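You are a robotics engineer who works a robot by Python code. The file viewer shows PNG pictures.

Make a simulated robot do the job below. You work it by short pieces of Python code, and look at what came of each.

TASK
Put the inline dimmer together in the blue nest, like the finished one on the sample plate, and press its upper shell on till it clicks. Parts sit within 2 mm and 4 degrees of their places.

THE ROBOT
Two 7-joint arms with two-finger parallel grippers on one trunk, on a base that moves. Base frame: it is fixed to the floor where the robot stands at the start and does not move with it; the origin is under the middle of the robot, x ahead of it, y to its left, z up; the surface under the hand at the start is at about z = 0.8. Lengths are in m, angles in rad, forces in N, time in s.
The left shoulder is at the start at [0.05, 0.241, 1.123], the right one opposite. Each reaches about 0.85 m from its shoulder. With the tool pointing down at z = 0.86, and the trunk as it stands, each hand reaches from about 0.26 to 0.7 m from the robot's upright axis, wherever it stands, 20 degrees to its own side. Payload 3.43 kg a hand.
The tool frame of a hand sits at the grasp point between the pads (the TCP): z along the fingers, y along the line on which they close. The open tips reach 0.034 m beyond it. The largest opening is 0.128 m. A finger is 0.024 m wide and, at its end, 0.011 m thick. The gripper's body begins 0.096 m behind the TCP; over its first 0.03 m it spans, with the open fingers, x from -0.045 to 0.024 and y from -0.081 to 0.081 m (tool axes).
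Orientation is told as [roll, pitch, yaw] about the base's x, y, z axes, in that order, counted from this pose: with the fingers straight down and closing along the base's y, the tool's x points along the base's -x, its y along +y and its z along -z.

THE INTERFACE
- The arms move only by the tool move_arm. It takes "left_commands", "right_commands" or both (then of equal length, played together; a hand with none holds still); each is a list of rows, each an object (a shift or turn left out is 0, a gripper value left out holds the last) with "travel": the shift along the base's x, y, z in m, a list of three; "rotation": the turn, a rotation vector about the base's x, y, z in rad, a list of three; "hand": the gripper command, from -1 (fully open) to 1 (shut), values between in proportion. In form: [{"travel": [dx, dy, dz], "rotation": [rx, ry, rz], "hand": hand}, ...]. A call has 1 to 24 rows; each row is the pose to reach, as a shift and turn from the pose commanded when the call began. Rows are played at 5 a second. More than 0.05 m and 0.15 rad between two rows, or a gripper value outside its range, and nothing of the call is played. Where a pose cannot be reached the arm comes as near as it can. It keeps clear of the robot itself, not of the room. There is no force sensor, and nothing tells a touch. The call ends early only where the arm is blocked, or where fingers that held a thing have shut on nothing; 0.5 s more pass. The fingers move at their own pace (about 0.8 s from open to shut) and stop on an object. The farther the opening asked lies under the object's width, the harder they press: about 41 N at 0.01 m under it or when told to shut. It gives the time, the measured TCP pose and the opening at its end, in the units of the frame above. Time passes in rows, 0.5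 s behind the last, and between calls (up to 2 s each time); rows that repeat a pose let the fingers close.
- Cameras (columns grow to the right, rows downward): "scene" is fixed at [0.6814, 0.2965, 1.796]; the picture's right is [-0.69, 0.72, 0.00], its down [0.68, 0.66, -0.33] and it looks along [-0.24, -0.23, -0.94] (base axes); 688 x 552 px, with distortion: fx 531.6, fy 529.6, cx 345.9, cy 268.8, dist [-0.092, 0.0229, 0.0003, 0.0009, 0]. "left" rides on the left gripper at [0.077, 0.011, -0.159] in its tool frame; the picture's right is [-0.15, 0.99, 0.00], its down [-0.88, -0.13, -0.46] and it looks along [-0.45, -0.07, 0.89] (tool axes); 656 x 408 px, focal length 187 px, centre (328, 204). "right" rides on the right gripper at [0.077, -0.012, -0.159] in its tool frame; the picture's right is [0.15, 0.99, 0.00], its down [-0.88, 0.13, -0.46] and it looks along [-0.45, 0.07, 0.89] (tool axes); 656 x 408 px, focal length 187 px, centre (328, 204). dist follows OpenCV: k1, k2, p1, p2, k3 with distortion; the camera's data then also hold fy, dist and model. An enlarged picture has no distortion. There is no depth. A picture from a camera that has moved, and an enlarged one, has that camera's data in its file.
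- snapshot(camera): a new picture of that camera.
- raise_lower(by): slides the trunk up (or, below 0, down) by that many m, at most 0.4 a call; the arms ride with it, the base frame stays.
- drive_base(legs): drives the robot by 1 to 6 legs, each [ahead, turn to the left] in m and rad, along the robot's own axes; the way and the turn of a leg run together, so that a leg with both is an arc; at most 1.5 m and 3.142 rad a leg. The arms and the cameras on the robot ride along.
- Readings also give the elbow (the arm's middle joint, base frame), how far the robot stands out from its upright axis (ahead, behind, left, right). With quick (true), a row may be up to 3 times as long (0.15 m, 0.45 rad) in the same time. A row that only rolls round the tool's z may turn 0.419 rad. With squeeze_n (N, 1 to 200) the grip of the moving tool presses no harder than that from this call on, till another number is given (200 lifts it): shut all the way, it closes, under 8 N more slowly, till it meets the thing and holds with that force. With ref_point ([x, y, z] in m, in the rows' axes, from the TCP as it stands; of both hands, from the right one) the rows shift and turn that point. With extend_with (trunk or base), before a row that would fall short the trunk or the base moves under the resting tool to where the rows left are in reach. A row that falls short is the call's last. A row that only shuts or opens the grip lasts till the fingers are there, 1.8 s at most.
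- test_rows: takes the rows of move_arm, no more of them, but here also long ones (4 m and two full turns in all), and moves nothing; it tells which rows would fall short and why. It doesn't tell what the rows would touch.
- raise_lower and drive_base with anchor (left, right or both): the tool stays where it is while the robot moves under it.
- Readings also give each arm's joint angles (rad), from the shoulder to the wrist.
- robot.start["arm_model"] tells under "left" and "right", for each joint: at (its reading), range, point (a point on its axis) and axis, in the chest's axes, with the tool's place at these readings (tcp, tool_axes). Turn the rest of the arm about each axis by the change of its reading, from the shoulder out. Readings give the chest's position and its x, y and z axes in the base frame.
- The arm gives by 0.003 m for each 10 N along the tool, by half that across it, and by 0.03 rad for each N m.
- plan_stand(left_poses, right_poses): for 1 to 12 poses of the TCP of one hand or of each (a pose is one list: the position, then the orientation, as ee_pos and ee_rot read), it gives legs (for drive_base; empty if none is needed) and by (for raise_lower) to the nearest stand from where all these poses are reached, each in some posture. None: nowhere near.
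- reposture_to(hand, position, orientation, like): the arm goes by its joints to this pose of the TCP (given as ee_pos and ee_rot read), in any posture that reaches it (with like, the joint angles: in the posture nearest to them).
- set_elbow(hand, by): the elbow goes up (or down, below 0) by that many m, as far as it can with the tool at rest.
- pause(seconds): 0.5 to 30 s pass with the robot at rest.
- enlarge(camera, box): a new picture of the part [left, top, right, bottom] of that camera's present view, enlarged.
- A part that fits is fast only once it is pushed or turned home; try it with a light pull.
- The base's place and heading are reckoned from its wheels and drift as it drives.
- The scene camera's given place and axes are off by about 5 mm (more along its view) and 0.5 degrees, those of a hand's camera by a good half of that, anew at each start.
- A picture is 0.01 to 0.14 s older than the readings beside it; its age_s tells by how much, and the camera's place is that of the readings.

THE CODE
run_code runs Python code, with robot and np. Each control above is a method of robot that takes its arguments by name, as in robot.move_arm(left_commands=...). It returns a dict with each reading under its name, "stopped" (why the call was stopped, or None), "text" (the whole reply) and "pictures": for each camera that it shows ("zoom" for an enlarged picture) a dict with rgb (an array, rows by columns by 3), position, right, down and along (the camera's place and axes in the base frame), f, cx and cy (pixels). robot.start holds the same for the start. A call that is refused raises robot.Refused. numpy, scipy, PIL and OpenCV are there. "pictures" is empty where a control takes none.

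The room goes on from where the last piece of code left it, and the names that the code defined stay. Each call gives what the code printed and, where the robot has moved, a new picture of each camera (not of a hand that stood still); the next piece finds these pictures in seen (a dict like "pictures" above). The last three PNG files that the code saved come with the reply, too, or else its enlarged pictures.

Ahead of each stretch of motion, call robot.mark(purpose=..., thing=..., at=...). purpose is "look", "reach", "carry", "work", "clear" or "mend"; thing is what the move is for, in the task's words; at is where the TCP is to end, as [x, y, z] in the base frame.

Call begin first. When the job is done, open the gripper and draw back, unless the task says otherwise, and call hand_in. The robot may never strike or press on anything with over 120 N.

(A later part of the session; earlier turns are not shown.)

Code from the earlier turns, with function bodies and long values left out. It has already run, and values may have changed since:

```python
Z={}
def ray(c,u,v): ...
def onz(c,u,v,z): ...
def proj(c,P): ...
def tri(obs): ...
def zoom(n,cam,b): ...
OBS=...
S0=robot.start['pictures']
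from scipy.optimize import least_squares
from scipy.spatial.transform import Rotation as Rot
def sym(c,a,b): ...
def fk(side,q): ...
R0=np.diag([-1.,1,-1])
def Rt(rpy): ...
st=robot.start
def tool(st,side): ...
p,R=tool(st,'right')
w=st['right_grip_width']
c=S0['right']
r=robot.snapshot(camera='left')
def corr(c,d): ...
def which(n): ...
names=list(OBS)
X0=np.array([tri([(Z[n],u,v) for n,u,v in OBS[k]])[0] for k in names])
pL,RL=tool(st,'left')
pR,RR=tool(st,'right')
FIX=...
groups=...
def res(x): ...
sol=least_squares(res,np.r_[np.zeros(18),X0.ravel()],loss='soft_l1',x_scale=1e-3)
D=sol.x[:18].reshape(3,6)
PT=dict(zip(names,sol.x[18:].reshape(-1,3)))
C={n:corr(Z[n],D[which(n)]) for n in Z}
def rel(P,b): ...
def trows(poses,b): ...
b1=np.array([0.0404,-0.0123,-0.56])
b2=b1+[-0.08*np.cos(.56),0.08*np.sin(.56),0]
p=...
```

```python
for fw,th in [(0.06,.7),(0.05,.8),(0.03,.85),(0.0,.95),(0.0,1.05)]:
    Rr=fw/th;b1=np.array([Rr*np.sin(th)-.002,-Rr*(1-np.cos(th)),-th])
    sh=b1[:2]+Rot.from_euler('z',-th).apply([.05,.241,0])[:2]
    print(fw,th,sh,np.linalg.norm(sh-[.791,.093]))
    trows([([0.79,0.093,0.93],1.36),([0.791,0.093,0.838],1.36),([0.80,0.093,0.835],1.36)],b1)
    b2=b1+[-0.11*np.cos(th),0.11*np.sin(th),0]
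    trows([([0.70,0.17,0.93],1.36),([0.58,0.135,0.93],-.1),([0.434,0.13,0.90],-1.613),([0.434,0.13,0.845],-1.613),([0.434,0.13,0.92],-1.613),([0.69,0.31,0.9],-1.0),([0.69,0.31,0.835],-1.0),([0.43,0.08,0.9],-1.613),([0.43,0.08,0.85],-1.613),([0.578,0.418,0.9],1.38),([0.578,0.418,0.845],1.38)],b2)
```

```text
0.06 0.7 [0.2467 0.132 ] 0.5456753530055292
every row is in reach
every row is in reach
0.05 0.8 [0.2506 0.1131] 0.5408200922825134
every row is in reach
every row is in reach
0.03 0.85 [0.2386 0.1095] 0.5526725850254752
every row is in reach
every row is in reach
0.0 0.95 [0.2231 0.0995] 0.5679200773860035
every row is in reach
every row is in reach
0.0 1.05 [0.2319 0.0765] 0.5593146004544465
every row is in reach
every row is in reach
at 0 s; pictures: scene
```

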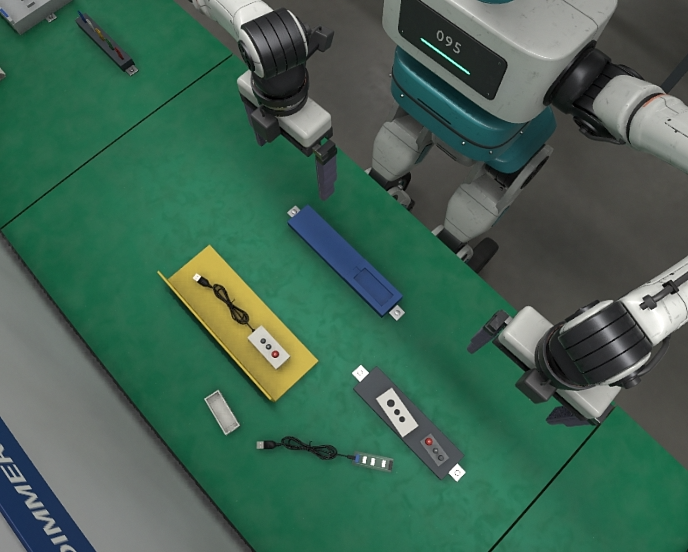

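```python
robot.mark(purpose='reach',thing='lower shell',at=[0.791,0.093,0.84])
r=robot.drive_base(legs=[[0.058,-0.7]]);print(r['text']);last=r
```

```text
time_s: 2.5
left_ee_pos: [0.6661, -0.0175, 1.0904]
left_ee_rot: [0.002, -0.001, -0.711]
left_grip_width: 0.1277
left_joint angles: [-0.541, 2.276, 0.658, 1.429, 2.155, -1.641, 0.29]
left_elbow: [0.4909, 0.224, 1.2965]
right_ee_pos: [0.3531, -0.343, 1.088]
right_ee_rot: [0.001, 0.001, -0.71]
right_grip_width: 0.1279
right_joint angles: [1.81, 0.279, -1.243, 1.487, -1.356, 1.976, -1.85]
right_elbow: [0.1115, -0.4754, 1.1998]
trunk travel left (down, up): [-0.294, 0.107]
robot x, y, heading: [0.0545, -0.0178, -0.71]
stands out: [0.508, 0.28, 0.54, 0.376]
chest position: [0.055, -0.0195, 1.1232]
chest axes: [[0.7583, -0.6519, -0.0002], [0.6519, 0.7583, 0.0001], [0.0001, -0.0002, 1.0]]
at 3 s; pictures: scene, right, left
```

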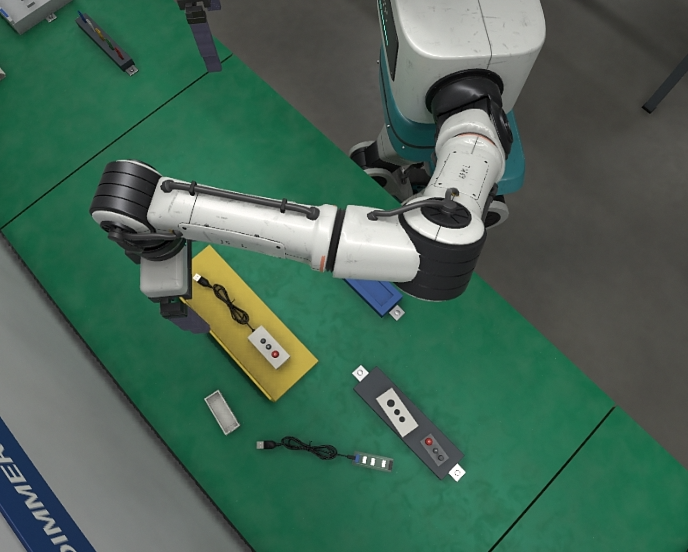

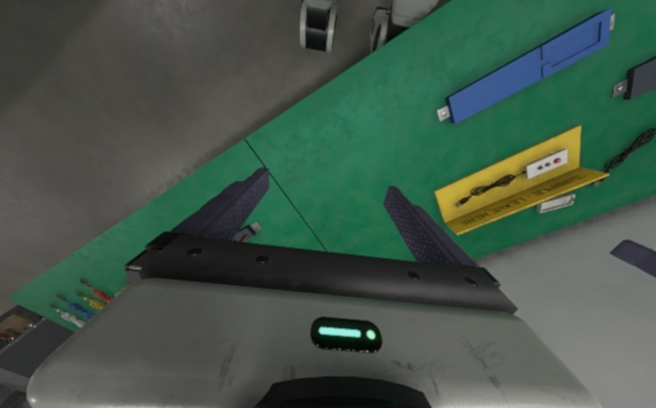

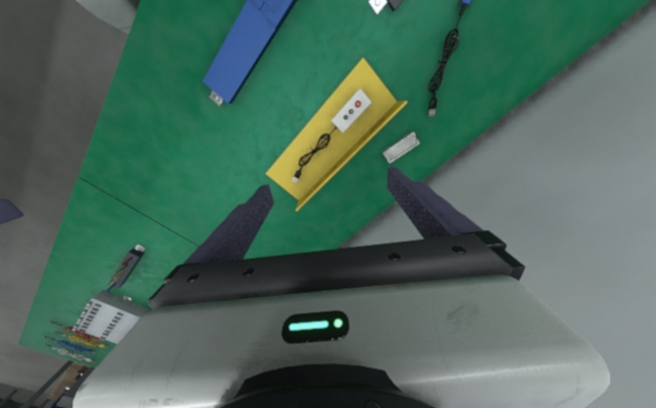

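```python
ST={n:st for n in Z}
def zat(n,cam,P,wd=None):
    c=robot.snapshot(camera=cam)['pictures'][cam]
    u,v=proj(corr(c,D[['scene','left','right'].index(cam)]),P)
    H,W=c['rgb'].shape[:2];wd=wd or W/6;h=wd*H/W
    l=np.clip(u-wd/2,0,W-wd);t=np.clip(v-h/2,0,H-h)
    ST[n]=last
    return zoom(n,cam,[round(l),round(t),round(l+wd),round(t+h)])
zat('L1lower','left',[.791,.093,.805],70);zat('L1sample','left',[.651,.07,.815],90);zat('R1lower','right',[.791,.093,.805],70)
```

```text
at 3 s; pictures: 047_zoom.png, 049_zoom.png, 051_zoom.png
```

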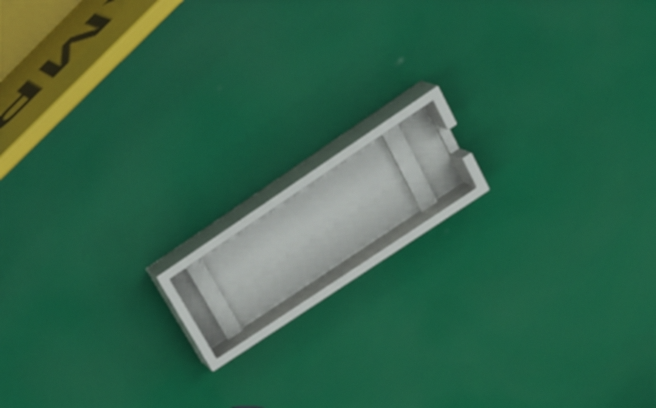

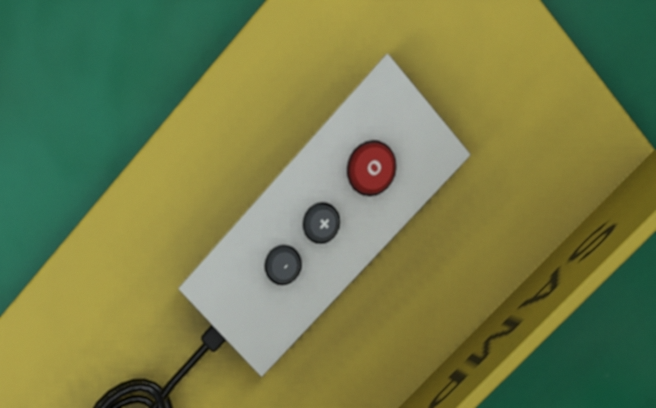

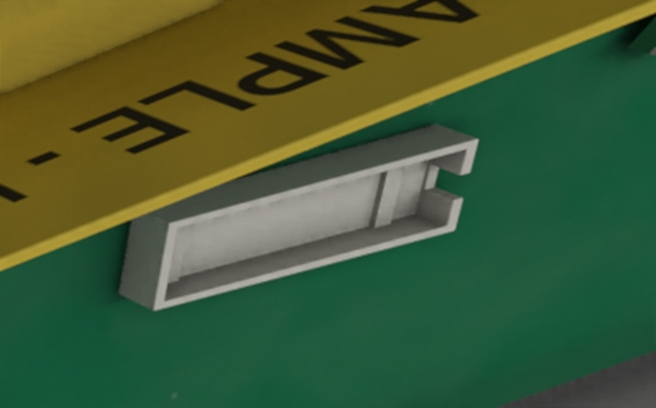

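```python
zat('R1nest','right',[.434,.125,.815],120);zat('R1sample','right',[.651,.06,.815],70);zat('L1cable','left',[.73,.25,.805],190)
```

```text
at 3 s; pictures: 053_zoom.png, 055_zoom.png, 057_zoom.png
```

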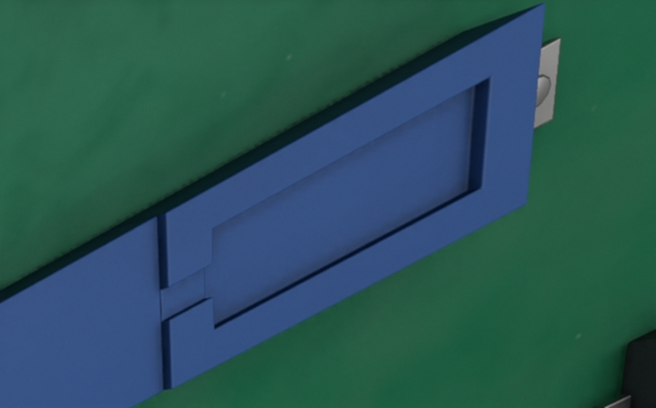

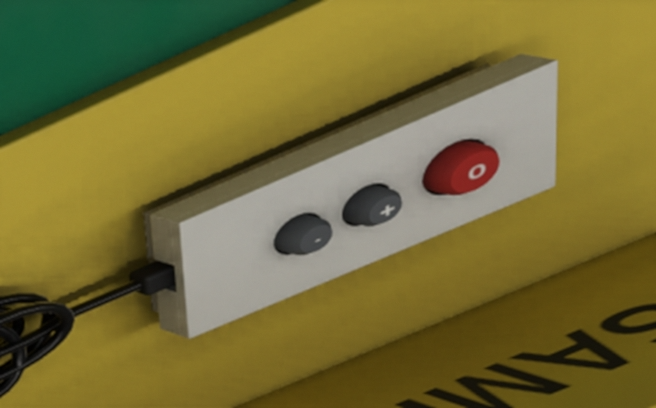

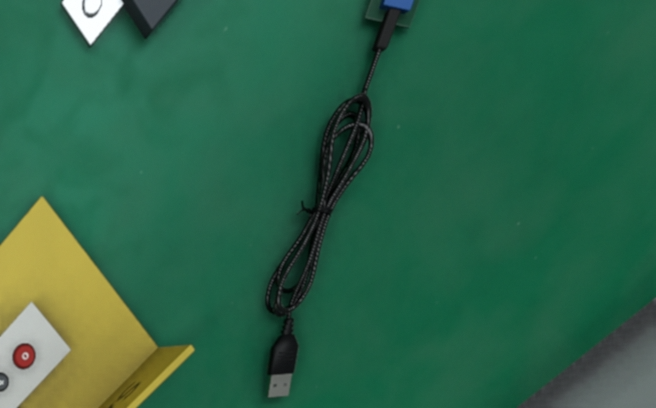

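```python
def add(n,**kw):
    for k,(u,v) in kw.items():
        OBS[k]=[o for o in OBS.get(k,[]) if o[0]!=n]+[(n,u,v)]
add('lower',lA=(294,84),lB=(466,378),lC=(348,459),lD=(176,161),lAb=(303,88),lBb=(475,381))
add('L1lower',lA=(156,277),lB=(438,86),lC=(490,188),lD=(213,371),lAb=(146,269),lBb=(422,82))
add('R1lower',lA=(169,224),lB=(478,139),lC=(455,229),lD=(156,310),lBb=(435,124))
add('L1sample',sA=(178,288),sB=(388,53),sC=(471,154),sD=(261,377),sred=(374,168))
add('R1sample',sA=(180,222),sB=(557,61),sC=(555,185),sD=(188,339),sred=(477,171.5))
add('R1nest',pA=(213,227),pB=(491,77),pC=(482,188),pD=(214,329),nE=(166,212),nF=(544,3),nG=(527,204),nH=(171,390))
add('L1cable',pl2=(42,196))
groups.append(['lA','lB','lC','lD']);groups.append(['lAb','lBb'])
TFIX=[('fL1',374,100,[.012,-.0639,.034]),('fL1',402,195,[-.012,-.0639,.034]),('fL2',211,92,[.012,.0639,.034]),('fL2',211,193,[-.012,.0639,.034])]
stand_t=[0,1.0]
def stand(n): return int(np.searchsorted(stand_t,ST[n]['time_s'],side='right')-1)
def shift(c,b):
    c=dict(c);Rz=Rot.from_euler('z',b[2]).as_matrix()
    c['position']=Rz@c['position']+[b[0],b[1],0]
    for k in('right','down','along'):c[k]=Rz@c[k]
    return c
def BA(verbose=True):
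    global D,PT,C,BO,SH
    names=[k for k in OBS if len(OBS[k])>1]
    used=sorted({o[0] for k in names for o in OBS[k]})
    shots=sorted({(which(n),ST[n]['time_s']) for n in used if which(n)})
    ns=len(stand_t)-1
    X0=np.array([tri([(Z[n],u,v) for n,u,v in OBS[k]])[0] for k in names])
    def unpack(x):
        return x[:18].reshape(3,6),np.r_[np.zeros(3),x[18:18+3*ns]].reshape(-1,3),x[18+3*ns:18+3*ns+6*len(shots)].reshape(-1,6),x[18+3*ns+6*len(shots):].reshape(-1,3)
    def cam(n,D,B,S):
        w=which(n)
        if not w:return corr(Z[n],D[0])
        key=(w,ST[n]['time_s'])
        return shift(corr(Z[n],D[w]+(S[shots.index(key)] if key in shots else 0)),B[stand(n)])
    def res(x):
        D,B,S,X=unpack(x);r=[]
        C={n:cam(n,D,B,S) for n in used}
        for k,P in zip(names,X):
            for n,u,v in OBS[k]: r+=list((proj(C[n],P)-[u,v])/1.0)
        for n,u,v,P in TFIX:
            p,R=tool(ST[n],'left');r+=list((proj(corr(Z[n],D[1]),p+R@P)-[u,v])/3)
        for g in groups:
            z=np.array([X[names.index(k),2] for k in g]);r+=list((z-z.mean())/.0001)
        r+=list(D[0]/[.004,.004,.008,.006,.006,.006])+list(D[1]/([.002]*3+[.0035]*3))+list(D[2]/([.002]*3+[.0035]*3))
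        r+=list((B[1:]/[.004,.004,.01]).ravel())+list((S/([.0005]*3+[.001]*3)).ravel())
        return np.array(r)
    sol=least_squares(res,np.r_[np.zeros(18+3*ns+6*len(shots)),X0.ravel()],x_scale=1e-3)
    D,BO,S,X=unpack(sol.x);PT=dict(zip(names,X));C={n:cam(n,D,BO,S) for n in Z if n in ST};SH=dict(zip(shots,S))
    print('rms',np.sqrt(np.mean(sol.fun**2)),'max',abs(sol.fun).max());print(D);print(BO)
BA()
def toodo(P,s=-1):
    b=BO[s];return Rot.from_euler('z',-b[2]).apply(np.array(P)-[b[0],b[1],0])
for k in PT:print(k,PT[k])
def rect(p):
    A,B,Cc,Dd=[PT[p+k] for k in'ABCD'];l=(B+Cc-A-Dd)/2;w=(Cc+Dd-A-B)/2
    return (A+B+Cc+Dd)/4,np.linalg.norm(l),np.linalg.norm(w),np.arctan2(l[1],l[0])
for p in'pluks':print(p,rect(p),toodo(rect(p)[0]))
```

```text
rms 0.5266243380436544 max 1.739771991038424
[[-0.0018  0.0062  0.0135 -0.003   0.0017  0.0037]
 [-0.0015  0.0003 -0.0006 -0.0023 -0.004  -0.0033]
 [-0.001  -0.0013  0.0028  0.0024  0.0014  0.0026]]
[[ 0.      0.      0.    ]
 [-0.0017 -0.0003  0.0084]]
pA [0.4167 0.092  0.8194]
pB [0.4202 0.1687 0.8194]
pC [0.4513 0.1673 0.8194]
pD [0.4479 0.0905 0.8194]
nE [0.4041 0.079  0.8194]
nF [0.4086 0.1822 0.8193]
nG [0.464  0.1801 0.8194]
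nH [0.4592 0.0765 0.8194]
nI [ 0.3971 -0.0831  0.8177]
nJ [ 0.4524 -0.0851  0.8177]
tab1 [0.4259 0.2055 0.8025]
tab2 [0.4486 0.2043 0.8034]
uA [0.5501 0.2823 0.8193]
uB [0.5671 0.3608 0.8193]
uC [0.6007 0.3537 0.8193]
uD [0.5839 0.2751 0.8193]
kA [0.5611 0.3855 0.813 ]
kB [0.5707 0.4366 0.813 ]
kC [0.5942 0.4322 0.813 ]
kD [0.5846 0.3811 0.813 ]
red [0.5746 0.392  0.822 ]
plus [0.5778 0.4107 0.8218]
minus [0.5805 0.4255 0.8219]
tB [0.5486 0.4535 0.8107]
tC [0.6069 0.4508 0.8115]
sA [0.6321 0.0307 0.8195]
sB [0.6361 0.1114 0.8195]
sC [0.6702 0.1099 0.8196]
sD [0.6666 0.0291 0.8195]
sred [0.6521 0.0892 0.8246]
sg1 [ 0.6963 -0.1699  0.8603]
pl1 [ 0.5909 -0.1663  0.8056]
pl2 [0.6051 0.1517 0.8056]
blue [0.6807 0.3214 0.8074]
sw1 [0.674  0.3321 0.8048]
sw2 [0.6659 0.3447 0.8055]
sw3 [0.6557 0.3608 0.8051]
lA [0.7689 0.0592 0.8105]
lB [0.7848 0.133  0.8105]
lC [0.8136 0.127  0.8105]
lD [0.7979 0.0532 0.8106]
lAb [0.769  0.059  0.8002]
lBb [0.785  0.1331 0.8002]
p (array([0.434 , 0.1296, 0.8194]), np.float64(0.07686181756076708), np.float64(0.031209119666798835), np.float64(1.5257693738791505)) [0.4368 0.1263 0.8194]
l (array([0.7913, 0.0931, 0.8105]), np.float64(0.07549408091191115), np.float64(0.029494009530559345), np.float64(1.3599404887245838)) [0.7937 0.0868 0.8105]
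u (array([0.5755, 0.318 , 0.8193]), np.float64(0.08032512452035809), np.float64(0.03444408491845725), np.float64(1.3589535265826034)) [0.5798 0.3134 0.8193]
k (array([0.5777, 0.4089, 0.813 ]), np.float64(0.05200342164981133), np.float64(0.023854894336587877), np.float64(1.3851685322662872)) [0.5828 0.4043 0.813 ]
s (array([0.6513, 0.0703, 0.8195]), np.float64(0.08079563762097709), np.float64(0.03432827856571714), np.float64(1.523627384922653)) [0.6535 0.0651 0.8195]
at 3 s; pictures: none, as the robot has not moved
```

```python
from scipy.interpolate import PchipInterpolator
def H(w): return float(np.clip(1-2*w/0.128,-1,1))
cmd=np.r_[last['left_ee_pos'],last['left_ee_rot'][2]]
LOG=[]
def path(wps,step=0.035,rstep=0.14,nmin=2,ease=True):
    W=np.array([cmd]+[list(w) for w in wps],float)
    cost=lambda A:np.maximum(np.linalg.norm(np.diff(A[:,:3],axis=0),axis=1)/step,abs(np.diff(A[:,3]))/rstep)
    s=np.r_[0,np.cumsum(cost(W)+1e-6)]
    F=PchipInterpolator(s,W)(np.linspace(0,s[-1],600));t=np.r_[0,np.cumsum(cost(F)+1e-9)]
    for n in range(nmin,80):
        w=np.ones(n)
        if ease and n>2:w[0]=.5;w[-1]=.4
        if t[-1]/w.sum()<=1:break
    tt=np.cumsum(w)/w.sum()*t[-1]
    return np.array([np.interp(tt,t,F[:,i]) for i in range(4)]).T
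def mkrows(Pp,hand=None,hand_from=0):
    rows=[]
    for i,q in enumerate(Pp):
        row={'travel':[float(x) for x in q[:3]-cmd[:3]],'rotation':[0.,0.,float(q[3]-cmd[3])]}
        if hand is not None and i>=hand_from:row['hand']=hand
        rows.append(row)
    return rows
def play(rows,end,**kw):
    global cmd,last
    r=robot.move_arm(left_commands=rows,**kw);last=r
    if r['stopped']:print('STOPPED',r['text'])
    cmd=np.array(end,float);LOG.append((cmd.copy(),r['left_ee_pos'],r['left_ee_rot'],r['time_s']))
    print('n',len(rows),'t',r['time_s'],'cmd',cmd,'pos',r['left_ee_pos'],'rot',r['left_ee_rot'],'w',r['left_grip_width'],'q',r['left_joint angles'],'chest',r['chest position'])
    return r
def go(wps,hand=None,hand_from=0,step=0.035,rstep=0.14,nmin=2,**kw):
    Pp=path(wps,step,rstep,nmin);rows=mkrows(Pp,hand,hand_from);assert len(rows)<=24,len(rows)
    t=robot.test_rows(left_commands=rows)['text'];assert 'every row is in reach' in t,t
    return play(rows,Pp[-1],**kw)
robot.mark(purpose='reach',thing='lower shell',at=[0.7937,0.0868,0.84])
r=go([[0.775,0.072,0.98,0.9],[0.7937,0.0868,0.875,1.352]],hand=H(0.05))
print(r['text'])
zat('L2lower','left',[.7937,.0868,.81],140)
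```

```text
n 16 t 6.2 cmd [0.7937 0.0868 0.875  1.352 ] pos [0.7942, 0.0843, 0.8749] rot [-0.001, -0.003, 1.353] w 0.0499 q [-0.988, 2.222, 0.358, 1.056, 2.274, -1.178, 1.841] chest [0.055, -0.0193, 1.1232]
time_s: 6.2
left_ee_pos: [0.7942, 0.0843, 0.8749]
left_ee_rot: [-0.001, -0.003, 1.353]
left_grip_width: 0.0499
left_joint angles: [-0.988, 2.222, 0.358, 1.056, 2.274, -1.178, 1.841]
left_elbow: [0.5384, 0.2034, 1.2131]
right_ee_pos: [0.3529, -0.343, 1.0882]
right_ee_rot: [0.001, 0.001, -0.71]
right_grip_width: 0.1279
right_joint angles: [1.81, 0.281, -1.243, 1.489, -1.356, 1.976, -1.85]
right_elbow: [0.1115, -0.4754, 1.1998]
left joints allow a turn about the tool's z of: [4.887, -1.396]
trunk travel left (down, up): [-0.294, 0.107]
robot x, y, heading: [0.0545, -0.0179, -0.71]
stands out: [0.562, 0.28, 0.614, 0.376]
chest position: [0.055, -0.0193, 1.1232]
chest axes: [[0.7581, -0.6522, 0.0001], [0.6522, 0.7581, 0.0], [0.0, 0.0001, 1.0]]
at 6 s; pictures: scene, left, 061_zoom.png
```

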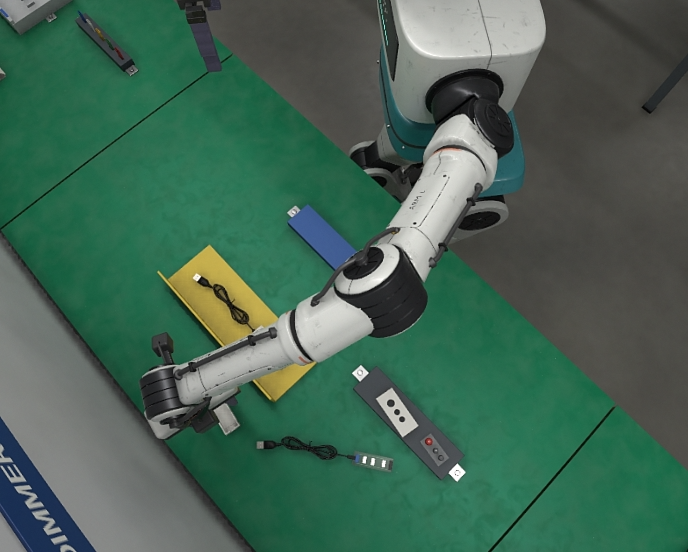

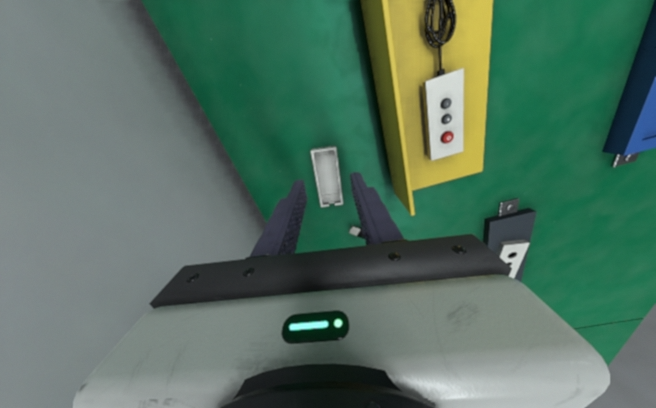

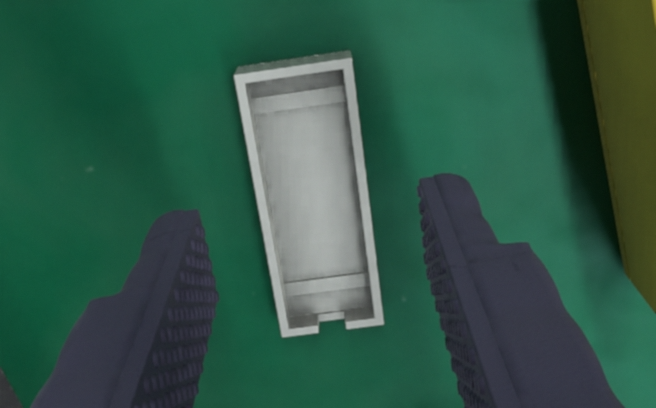

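```python
add('L2lower',lA=(352,58),lD=(234,74),lB=(384,324),lC=(281,337),lAb=(351,51))
ST['L2tips']=last;zoom('L2tips','left',[283,160,373,216])
zat('L2sample','left',[.653,.065,.815],200);zat('L2nest','left',[.45,.15,.815],200)
p,R=tool(last,'left');w=last['left_grip_width']
c=corr(Z['L2tips'],D[1])
for sx in(1,-1):
    print(proj(c,p+R@[sx*.012,-w/2,.034]),proj(c,p+R@[sx*.012,w/2,.034]))
for n in['fL1','L1lower','L2tips']:
    p,R=tool(ST[n],'left');c=Z[n];print(R.T@(c['position']-p),R.T@c['right'],R.T@c['down'],R.T@c['along'])
```

```text
[168.8833 136.034 ] [502.9816  90.2073]
[198.9103 279.8109] [516.2645 238.7833]
[ 0.0759  0.0133 -0.1578] [-0.1472  0.9891 -0.0012] [-0.8807 -0.1315 -0.4551] [-0.4504 -0.066   0.8904]
[ 0.077   0.0115 -0.1594] [-0.1468  0.9891  0.    ] [-0.8805 -0.1306 -0.4559] [-0.4508 -0.0669  0.89  ]
[ 0.076   0.0111 -0.1582] [-0.1448  0.9895  0.0011] [-0.8807 -0.1284 -0.456 ] [-0.451  -0.0671  0.89  ]
at 6 s; pictures: 063_zoom.png, 065_zoom.png, 067_zoom.png
```

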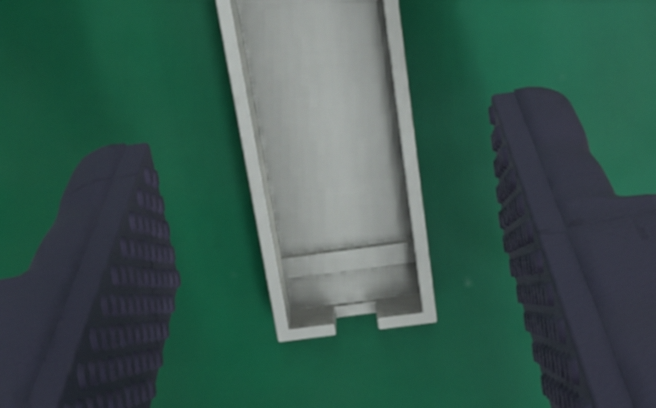

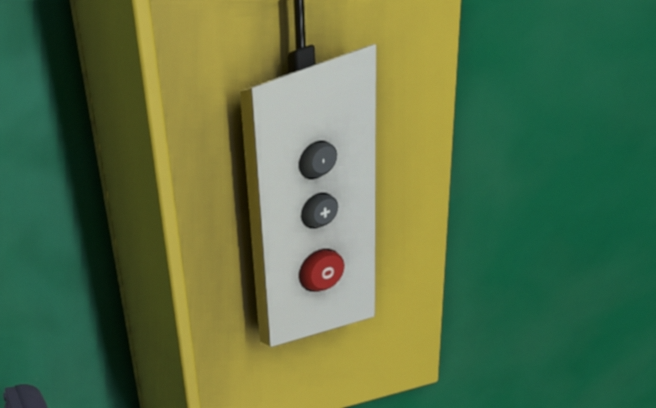

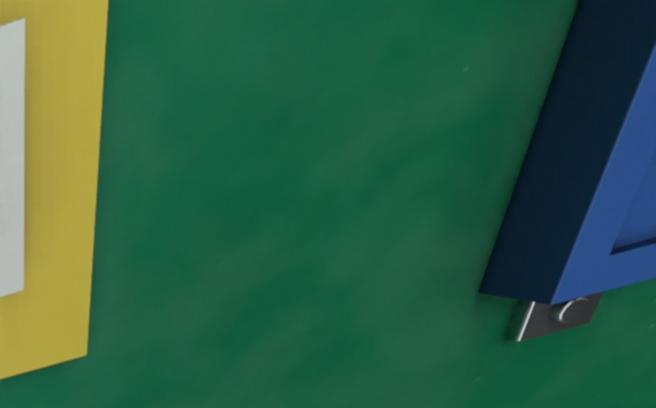

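```python
add('L2sample',sA=(377,44),sB=(374,317),sC=(271,346),sD=(251,87),sred=(328,272.5),pl2=(438,381))
add('L2nest',nG=(551,304),pC=(609,255),tab2=(519,341))
def ortho(B):
    U,_,V=np.linalg.svd(B);return U@V
MN={1:(np.array([.077,.0114,-.159]),ortho(np.array([[-.1467,.9892,0],[-.8805,-.1306,-.4558],[-.4509,-.0669,.8901]]).T)),
    2:(np.array([.077,-.0116,-.159]),ortho(np.array([[.1467,.9892,0],[-.8805,.1306,-.4558],[-.4509,.0669,.8901]]).T))}
def mk(c,p,B):
    c=dict(c);c['position']=p;c['right'],c['down'],c['along']=B.T;return c
def toolest(n):
    w=which(n);p,R=tool(ST[n],['','left','right'][w]);c=Z[n];mp,mB=MN[w]
    R2=ortho(np.array([c['right'],c['down'],c['along']]).T)@mB.T;R=ortho(R+R2)
    return (p+c['position']-R@mp)/2,R
def nomcam(n):
    p,R=toolest(n);mp,mB=MN[which(n)];return mk(Z[n],p+R@mp,R@mB)
def tcam(n,d=None): return corr(mk(Z[n],*MN[1]),D[1] if d is None else d)
TF=[('fL1',374,100,1,-1),('fL1',402,195,-1,-1),('fL2',211,92,1,1),('fL2',211,193,-1,1),('L2tips',148,144,1,-1),('L2tips',177,280,-1,-1),('L2tips',492,96,1,1)]
def BA():
    global D,PT,C,BO,SH,FP
    names=[k for k in OBS if len(OBS[k])>1]
    used=sorted({o[0] for k in names for o in OBS[k]})
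    shots=sorted({(which(n),ST[n]['time_s']) for n in used if which(n)})
    ns=len(stand_t)-1
    N={n:(nomcam(n) if which(n) else Z[n]) for n in Z if n in ST}
    X0=np.array([tri([(Z[n],u,v) for n,u,v in OBS[k]])[0] for k in names])
    def unpack(x):
        return x[:18].reshape(3,6),np.r_[np.zeros(3),x[18:18+3*ns]].reshape(-1,3),x[18+3*ns:18+3*ns+6*len(shots)].reshape(-1,6),x[18+3*ns+6*len(shots):-3].reshape(-1,3),x[-3:]
    def cam(n,D,B,S):
        w=which(n)
        if not w:return corr(N[n],D[0])
        key=(w,ST[n]['time_s'])
        return shift(corr(N[n],D[w]+(S[shots.index(key)] if key in shots else 0)),B[stand(n)])
    def res(x):
        D,B,S,X,F=unpack(x);r=[]
        C={n:cam(n,D,B,S) for n in used}
        for k,P in zip(names,X):
            for n,u,v in OBS[k]: r+=list((proj(C[n],P)-[u,v])/0.8)
        for n,u,v,sx,sy in TF:
            r+=list((proj(tcam(n,D[1]),[sx*(.012+F[0]),sy*(ST[n]['left_grip_width']/2+F[1]),.034+F[2]])-[u,v])/1.5)
        for g in groups:
            z=np.array([X[names.index(k),2] for k in g]);r+=list((z-z.mean())/.0001)
        r+=list(D[0]/[.004,.004,.008,.006,.006,.006])+list(D[1]/([.002]*3+[.0035]*3))+list(D[2]/([.002]*3+[.0035]*3))
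        r+=list((B[1:]/[.004,.004,.01]).ravel())+list((S/([.0005]*3+[.001]*3)).ravel())+list(F/[.001,.001,.0007])
        return np.array(r)
    sol=least_squares(res,np.r_[np.zeros(18+3*ns+6*len(shots)),X0.ravel(),0,0,0],x_scale=1e-3)
    D,BO,S,X,FP=unpack(sol.x);PT=dict(zip(names,X));C={n:cam(n,D,BO,S) for n in N};SH=dict(zip(shots,S))
    print('rms',np.sqrt(np.mean(sol.fun**2)),'max',abs(sol.fun).max());print(D);print(BO,FP);print(S)
BA()
for p in'pluks':print(p,rect(p),toodo(rect(p)[0]))
print(PT['lAb'],PT['tab2'],PT['pl2'],PT['tB'])
def toolworld(n):
    c=C[n];t=tcam(n);Bc=np.array([c['right'],c['down'],c['along']]).T;Bt=np.array([t['right'],t['down'],t['along']]).T
    R=Bc@Bt.T;return c['position']-R@t['position'],R
p,R=toolworld('L2lower');print(toodo(p),Rot.from_matrix(R@R0.T).as_euler('xyz'))
for k in['lA','lB','lC','lD','lAb']:print(k,R.T@(PT[k]-p))
def vdrop(n,top,uv):
    r=least_squares(lambda h:proj(C[n],np.array(top)-[0,0,h[0]])-uv,[0.003],x_scale=1e-3);return r.x[0],r.fun
print('nest height',vdrop('L2nest',PT['nG'],(478,293)),vdrop('Lnest',PT['nG'],(518,291)))
print('pocket depth',vdrop('R1nest',PT['pC'],(467,188)),vdrop('Lnest',PT['pA'],(206,205)),vdrop('Rnest',PT['pB'],(455,199)))
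```

```text
rms 0.6385561989359776 max 2.1794353254085763
[[-0.0034  0.0065  0.0109 -0.0037  0.003   0.0035]
 [ 0.0002  0.0007 -0.001  -0.0023 -0.002  -0.0023]
 [-0.0009 -0.0018  0.0018  0.001   0.0014  0.0029]]
[[ 0.      0.      0.    ]
 [-0.0022 -0.0013  0.0086]] [-0.0005  0.001  -0.0003]
[[ 0.0001  0.0002 -0.0003 -0.0003  0.     -0.0005]
 [-0.0004 -0.0001  0.0002 -0.0003 -0.0009 -0.0001]
 [-0.0001  0.0004 -0.     -0.      0.0003  0.0002]
 [-0.     -0.0001 -0.0001  0.0006 -0.      0.0003]
 [-0.     -0.      0.0002 -0.0005  0.0002 -0.    ]]
p (array([0.4347, 0.1302, 0.8185]), np.float64(0.07705529477015534), np.float64(0.03130076566193401), np.float64(1.5259136694162754)) [0.438  0.1277 0.8185]
l (array([0.793 , 0.0936, 0.8101]), np.float64(0.07572307268794906), np.float64(0.02966110314636156), np.float64(1.3591328375299858)) [0.796  0.088  0.8101]
u (array([0.5766, 0.3191, 0.8186]), np.float64(0.0805869166735266), np.float64(0.03455810048116869), np.float64(1.3588107802625036)) [0.5816 0.3154 0.8186]
k (array([0.5788, 0.4103, 0.8123]), np.float64(0.05218723462708813), np.float64(0.023937091151226827), np.float64(1.3850815943395733)) [0.5846 0.4066 0.8123]
s (array([0.6526, 0.0707, 0.8189]), np.float64(0.08094431586731679), np.float64(0.03449915003047045), np.float64(1.52537689462863)) [0.6554 0.0663 0.8189]
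[0.7706 0.0596 0.7999] [0.4493 0.2052 0.8025] [0.6064 0.1524 0.8048] [0.5497 0.4552 0.8099]
[0.7946 0.0851 0.8747] [-0.0012 -0.0031  1.3626]
lA [0.0349 0.0143 0.0645]
lB [-0.0407  0.014   0.0647]
lC [-0.0409 -0.0156  0.0648]
lD [ 0.0349 -0.0154  0.0644]
lAb [0.035  0.0143 0.0747]
nest height (np.float64(0.01960621897764272), array([ 0.1028, -0.6246])) (np.float64(0.019067824107634888), array([-0.3329, -0.578 ]))
pocket depth (np.float64(0.0035369798437941916), array([0.8316, 3.387 ])) (np.float64(0.0038703190243871955), array([-0.5249, -1.8812])) (np.float64(0.0033130602875581527), array([ 0.4864, -1.0137]))
at 6 s; pictures: none, as the robot has not moved
```

```python
tgt=cmd+[0.0013,0.0028,-0.036,-0.003]
robot.mark(purpose='reach',thing='lower shell',at=[float(x) for x in tgt[:3]])
Pp=path([tgt],step=0.015);rows=mkrows(Pp);rows.append(dict(rows[-1],hand=1.0))
r=play(rows,tgt,squeeze_n=15)
ST['L3lower']=last;zoom('L3lower','left',[262,146,394,228])
```

```text
n 5 t 9.7 cmd [0.795  0.0896 0.839  1.349 ] pos [0.7953, 0.0877, 0.8393] rot [-0.001, -0.003, 1.351] w 0.0293 q [-1.082, 2.217, 0.379, 1.04, 2.285, -1.11, 1.826] chest [0.0551, -0.0194, 1.1232]
at 10 s; pictures: scene, left, 069_zoom.png
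```

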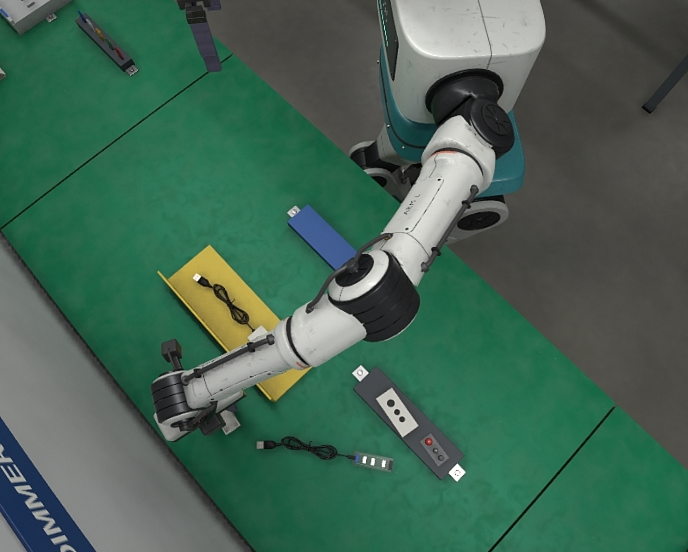

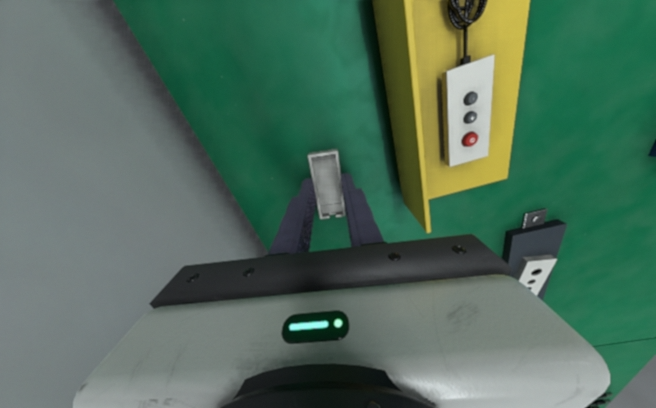

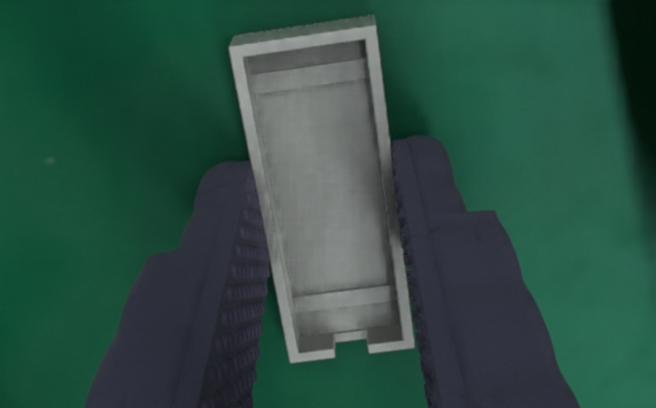

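```python
leg=onz(corr(S0['scene'],D[0]),648,108,0);print('thing behind',leg)
assert np.linalg.norm(leg[:2]-[-.02,.047])>0.45
add('L3lower',lA=(376,25),lD=(229,47),lB=(415,346),lC=(290,363))
robot.mark(purpose='carry',thing='lower shell',at=[0.438,0.128,0.854])
r=go([cmd+[0,0,0.05,-0.1],cmd+[-0.02,0,0.09,-0.45]])
assert r['left_grip_width']>0.025
ST['L4lower']=last;zoom('L4lower','left',[262,146,394,228])
b0=np.array(last['robot x, y, heading']);t0=last['time_s']
r=robot.drive_base(legs=[[-0.10,0]]);last=r;print(r['text']);stand_t.append(t0+0.5)
b1=np.array(last['robot x, y, heading'])
q=rel(cmd[:3],b0);cmd=np.r_[Rot.from_euler('z',b1[2]).apply(q)+[b1[0],b1[1],0],cmd[3]+b1[2]-b0[2]];print(cmd)
```

```text
thing behind [-1.1316  0.2878  0.    ]
n 6 t 11.5 cmd [0.775  0.0896 0.929  0.899 ] pos [0.7741, 0.0897, 0.932] rot [0.002, 0.0, 0.901] w 0.0293 q [-0.777, 2.166, 0.351, 1.182, 2.168, -1.3, 1.47] chest [0.0551, -0.0193, 1.1233]
time_s: 12.9
left_ee_pos: [0.6955, 0.1573, 0.933]
left_ee_rot: [-0.002, 0.001, 0.904]
left_grip_width: 0.0293
left_joint angles: [-0.777, 2.164, 0.351, 1.182, 2.168, -1.299, 1.47]
left_elbow: [0.4404, 0.2997, 1.2373]
right_ee_pos: [0.2742, -0.2749, 1.0866]
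right_ee_rot: [-0.001, 0.001, -0.708]
right_grip_width: 0.1279
right_joint angles: [1.81, 0.281, -1.243, 1.489, -1.356, 1.976, -1.85]
right_elbow: [0.037, -0.4085, 1.2017]
trunk travel left (down, up): [-0.294, 0.107]
robot x, y, heading: [-0.0275, 0.0492, -0.705]
stands out: [0.541, 0.28, 0.598, 0.376]
chest position: [-0.0243, 0.0487, 1.1244]
chest axes: [[0.7594, -0.6506, 0.0005], [0.6506, 0.7594, 0.0001], [-0.0004, 0.0003, 1.0]]
[0.6924 0.1603 0.929  0.904 ]
at 13 s; pictures: scene, right, left, 073_zoom.png
```

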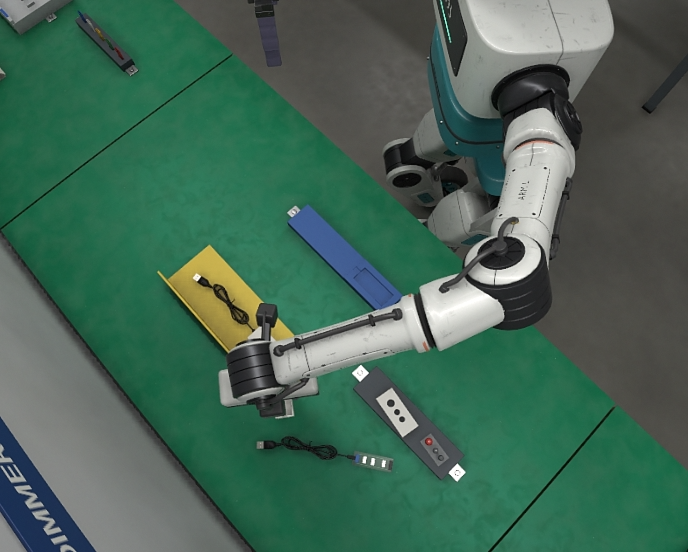

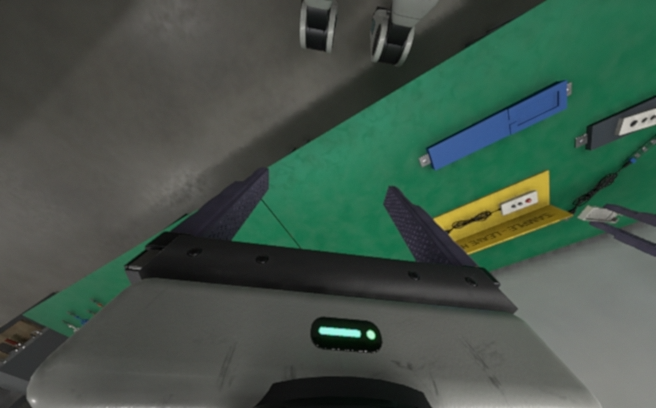

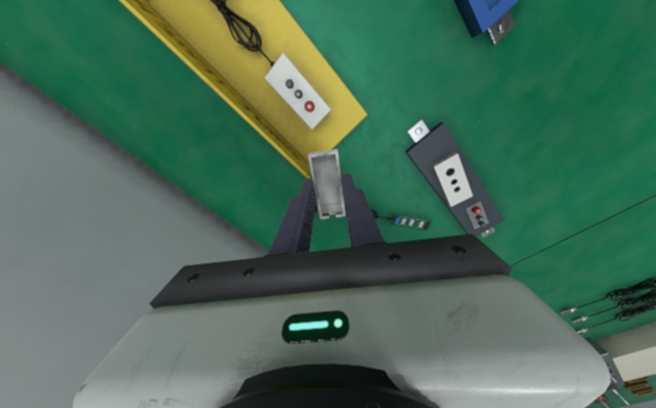

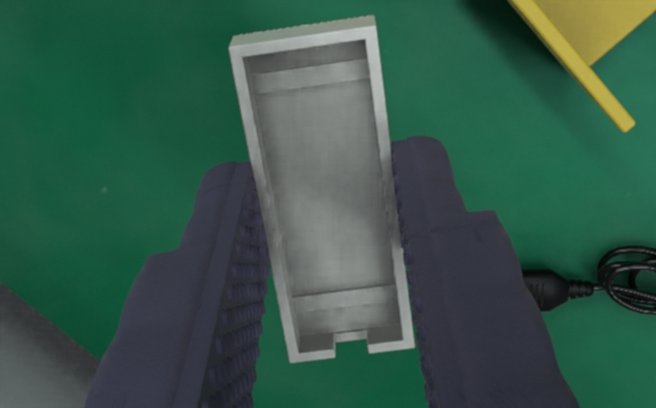

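```python
zat('L5board','left',[.672,.325,.803],90);zat('L5tray','left',[.58,.35,.815],170);zat('L5sample','left',[.654,.067,.815],160)
```

```text
at 13 s; pictures: 077_zoom.png, 079_zoom.png, 081_zoom.png
```

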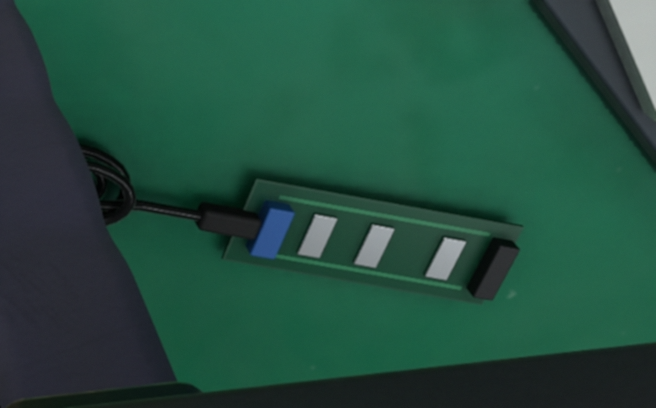

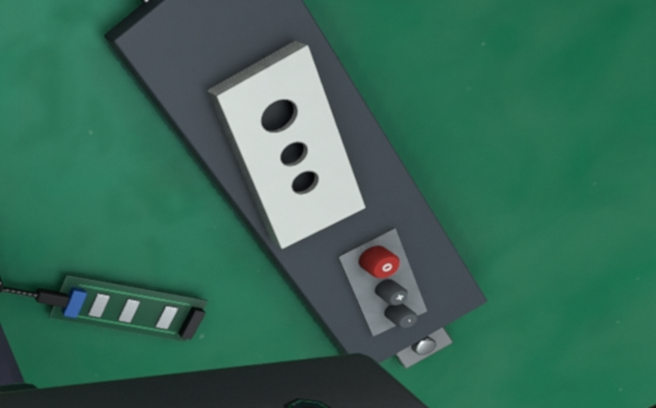

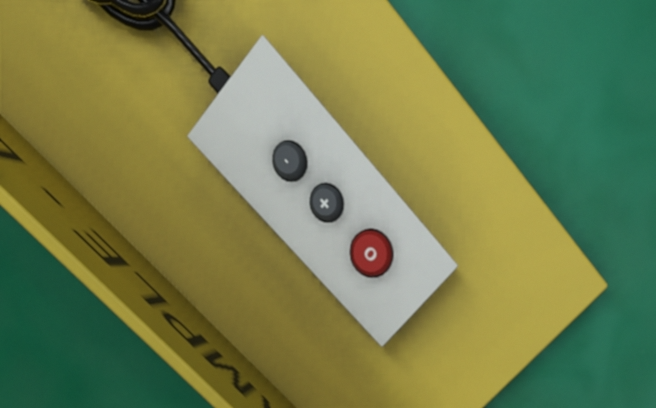

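```python
zat('R5board','right',[.672,.325,.803],70);zat('R5nest','right',[.437,.127,.815],100);zat('R5tray','right',[.58,.31,.815],80)
```

```text
at 13 s; pictures: 083_zoom.png, 085_zoom.png, 087_zoom.png
```

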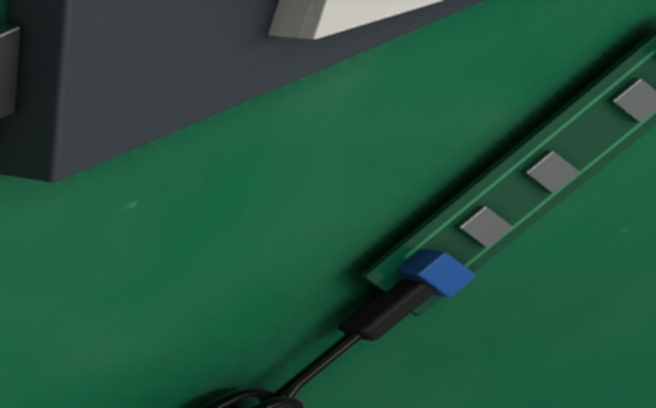

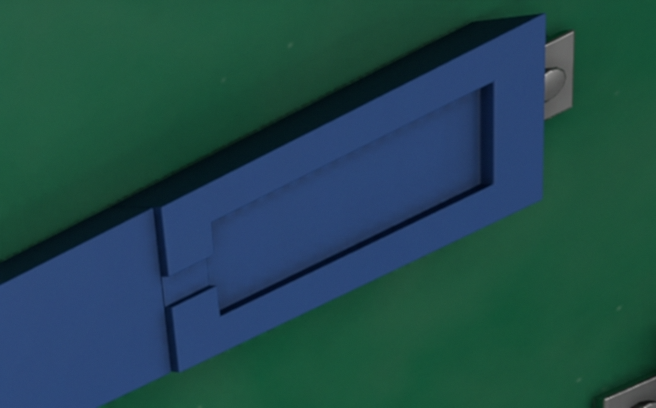

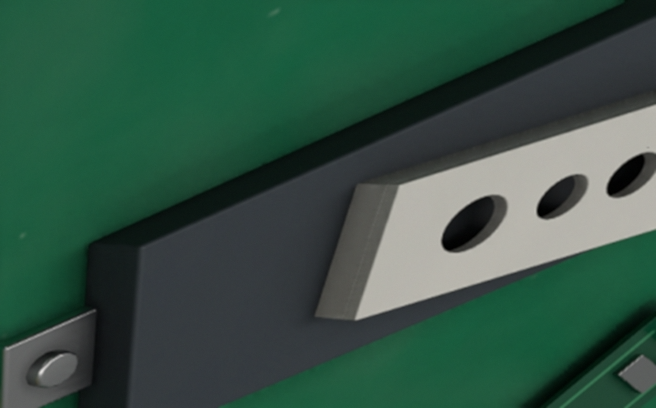

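```python
add('L5sample',sA=(263,35),sB=(458,266),sC=(382,347),sD=(187,135),sred=(370.5,254),pl2=(607,285))
add('L5tray',uA=(307,45),uB=(365,208),uC=(282,249),uD=(217,95),kA=(396,229),kD=(339,256),kC=(373,337),red=(387,267.5),plus=(399.5,297.5),minus=(409.5,320.5),tB=(487,299))
add('L5board',sw1=(318,236),sw2=(375,245.5),sw3=(446,258.5),blue=(271.5,232),bA=(256,179),bB=(522,226),bD=(222,259))
add('board',bA=(193,155),bB=(570,236),bD=(168,292),blA=(211,188),blB=(245,195),blC=(231,275),blD=(196,269))
add('L5board',blA=(270,206),blB=(295,210),blC=(275,259),blD=(250,255))
add('R5board',sw1=(488,227),sw2=(555,172.5),blue=(446,274),blA=(416,274),blB=(444,253),blC=(475,275),blD=(448,296))
add('R5nest',pA=(211,221),pB=(494,81),pC=(493,183),pD=(220,316),nE=(161,206),nF=(545,13),nG=(543,198),nH=(178,372),tab1=(575,31),tab2=(572,106))
add('R5tray',uA=(398,184),uD=(356,321))
for k in['blue']:OBS.pop(k)
groups+= [['blA','blB','blC','blD']]
BA()
for p in'pluks':print(p,rect(p),toodo(rect(p)[0]))
for k in['bA','bB','bD','blA','blB','blC','blD','sw1','sw2','sw3','lAb','tB','red','plus','minus','nI','sred','pl2']:print(k,PT[k])
print('pocket depth',vdrop('R5nest',PT['pC'],(480,184)),'step',vdrop('R5nest',PT['nE'],(153,207)))
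print('upper h',vdrop('R5tray',PT['uA'],(358,183)),vdrop('R5tray',PT['uD'],(316,317)))
print('blue h',vdrop('R5board',PT['blA'],(400,272)))
for k,uv in dict(lA=(376,25),lD=(229,47),lB=(415,346),lC=(290,363)).items():
    p,R=toolworld('L3lower');print(k,R.T@(PT[k]-p))
```

```text
rms 0.6418932505569328 max 2.170067575405632
[[-0.0025  0.0076  0.0112 -0.0026  0.0022  0.0034]
 [ 0.0002  0.0006 -0.001  -0.0029 -0.002  -0.0022]
 [-0.0008 -0.0012  0.0017  0.0017  0.0015  0.0024]]
[[ 0.      0.      0.    ]
 [-0.0021 -0.0011  0.0086]
 [-0.0006 -0.0014  0.0079]] [-0.0005  0.001  -0.0003]
[[-0.0001  0.0001 -0.0002 -0.0002 -0.0001 -0.0008]
 [-0.0004 -0.0002  0.0002 -0.     -0.0009 -0.0004]
 [ 0.0001  0.0004 -0.0002  0.0001  0.0008  0.0002]
 [-0.0004  0.     -0.0001 -0.0001 -0.0003  0.    ]
 [ 0.0001  0.0001  0.0003 -0.0003 -0.0002  0.0006]
 [ 0.0001 -0.0001 -0.      0.0008 -0.0003  0.0005]
 [ 0.0001 -0.0001  0.0002 -0.0005  0.     -0.    ]
 [-0.0002  0.0001 -0.0001 -0.0002  0.0004 -0.0003]]
p (array([0.4348, 0.1302, 0.819 ]), np.float64(0.07703022947568562), np.float64(0.031257062724961086), np.float64(1.5263050283821267)) [0.4364 0.1282 0.819 ]
l (array([0.7928, 0.0937, 0.8104]), np.float64(0.07564452428427464), np.float64(0.029713608483507466), np.float64(1.3595165147595776)) [0.7942 0.0888 0.8104]
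u (array([0.5766, 0.319 , 0.8189]), np.float64(0.08060839940511359), np.float64(0.03458345506792875), np.float64(1.3588899309033824)) [0.5797 0.3158 0.8189]
k (array([0.5787, 0.4101, 0.8127]), np.float64(0.05212104949269652), np.float64(0.0239356549223896), np.float64(1.3848648936961703)) [0.5826 0.4069 0.8127]
s (array([0.6525, 0.0708, 0.8193]), np.float64(0.08088460684372469), np.float64(0.034487779258081386), np.float64(1.5256106709779602)) [0.6537 0.067  0.8193]
bA [0.6761 0.3099 0.8038]
bB [0.6387 0.369  0.8031]
bD [0.6962 0.3228 0.8036]
blA [0.6779 0.3161 0.8076]
blB [0.6745 0.3213 0.8076]
blC [0.6862 0.3289 0.8076]
blD [0.6897 0.3237 0.8076]
sw1 [0.6752 0.3332 0.8053]
sw2 [0.6671 0.3458 0.8054]
sw3 [0.657  0.3619 0.8051]
lAb [0.7704 0.0598 0.8003]
tB [0.5495 0.4548 0.8102]
red [0.5756 0.3932 0.8217]
plus [0.5789 0.4119 0.8215]
minus [0.5816 0.4267 0.8216]
nI [ 0.3978 -0.0829  0.8175]
sred [0.6534 0.0898 0.8244]
pl2 [0.6063 0.1524 0.8053]
pocket depth (np.float64(0.0037890033680219224), array([-0.0019, -0.1551])) step (np.float64(0.0027613942863943795), array([ 0.0003, -0.0773]))
upper h (np.float64(0.007545502458881155), array([-0.0158,  0.4726])) (np.float64(0.007655788098581021), array([ 0.0436, -0.4804]))
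blue h (np.float64(0.0028117786703908605), array([ 0.1267, -0.7404]))
lA [0.0379 0.0149 0.0285]
lD [ 0.0378 -0.0148  0.0285]
lB [-0.0377  0.0149  0.0287]
lC [-0.0379 -0.0148  0.0288]
at 13 s; pictures: none, as the robot has not moved
```

```python
p,R=toolworld('L5board');pe=toodo(p);print(pe)
cmd=np.r_[pe[:2],0.931,0.903]
robot.mark(purpose='carry',thing='lower shell',at=[0.4364,0.1282,0.854])
r=go([[0.56,0.14,0.925,-0.4],[0.445,0.129,0.89,-1.45],[0.4364,0.1282,0.869,-1.6232]])
ST['L6']=last;zoom('L6','left',[245,128,411,231])
zat('R6','right',[.437,.127,.825],100);zat('s6','scene',[.435,.13,.825],110)
```

```text
[0.6955 0.158  0.9319]
n 20 t 17.3 cmd [ 0.4364  0.1282  0.869  -1.6232] pos [0.4381, 0.1274, 0.8702] rot [-0.003, -0.001, -1.622] w 0.0293 q [-0.122, 1.482, 0.096, 2.33, 1.491, -1.613, -0.166] chest [-0.0245, 0.0486, 1.1244]
at 17 s; pictures: scene, left, 090_zoom.png, 092_zoom.png, 094_zoom.png
```

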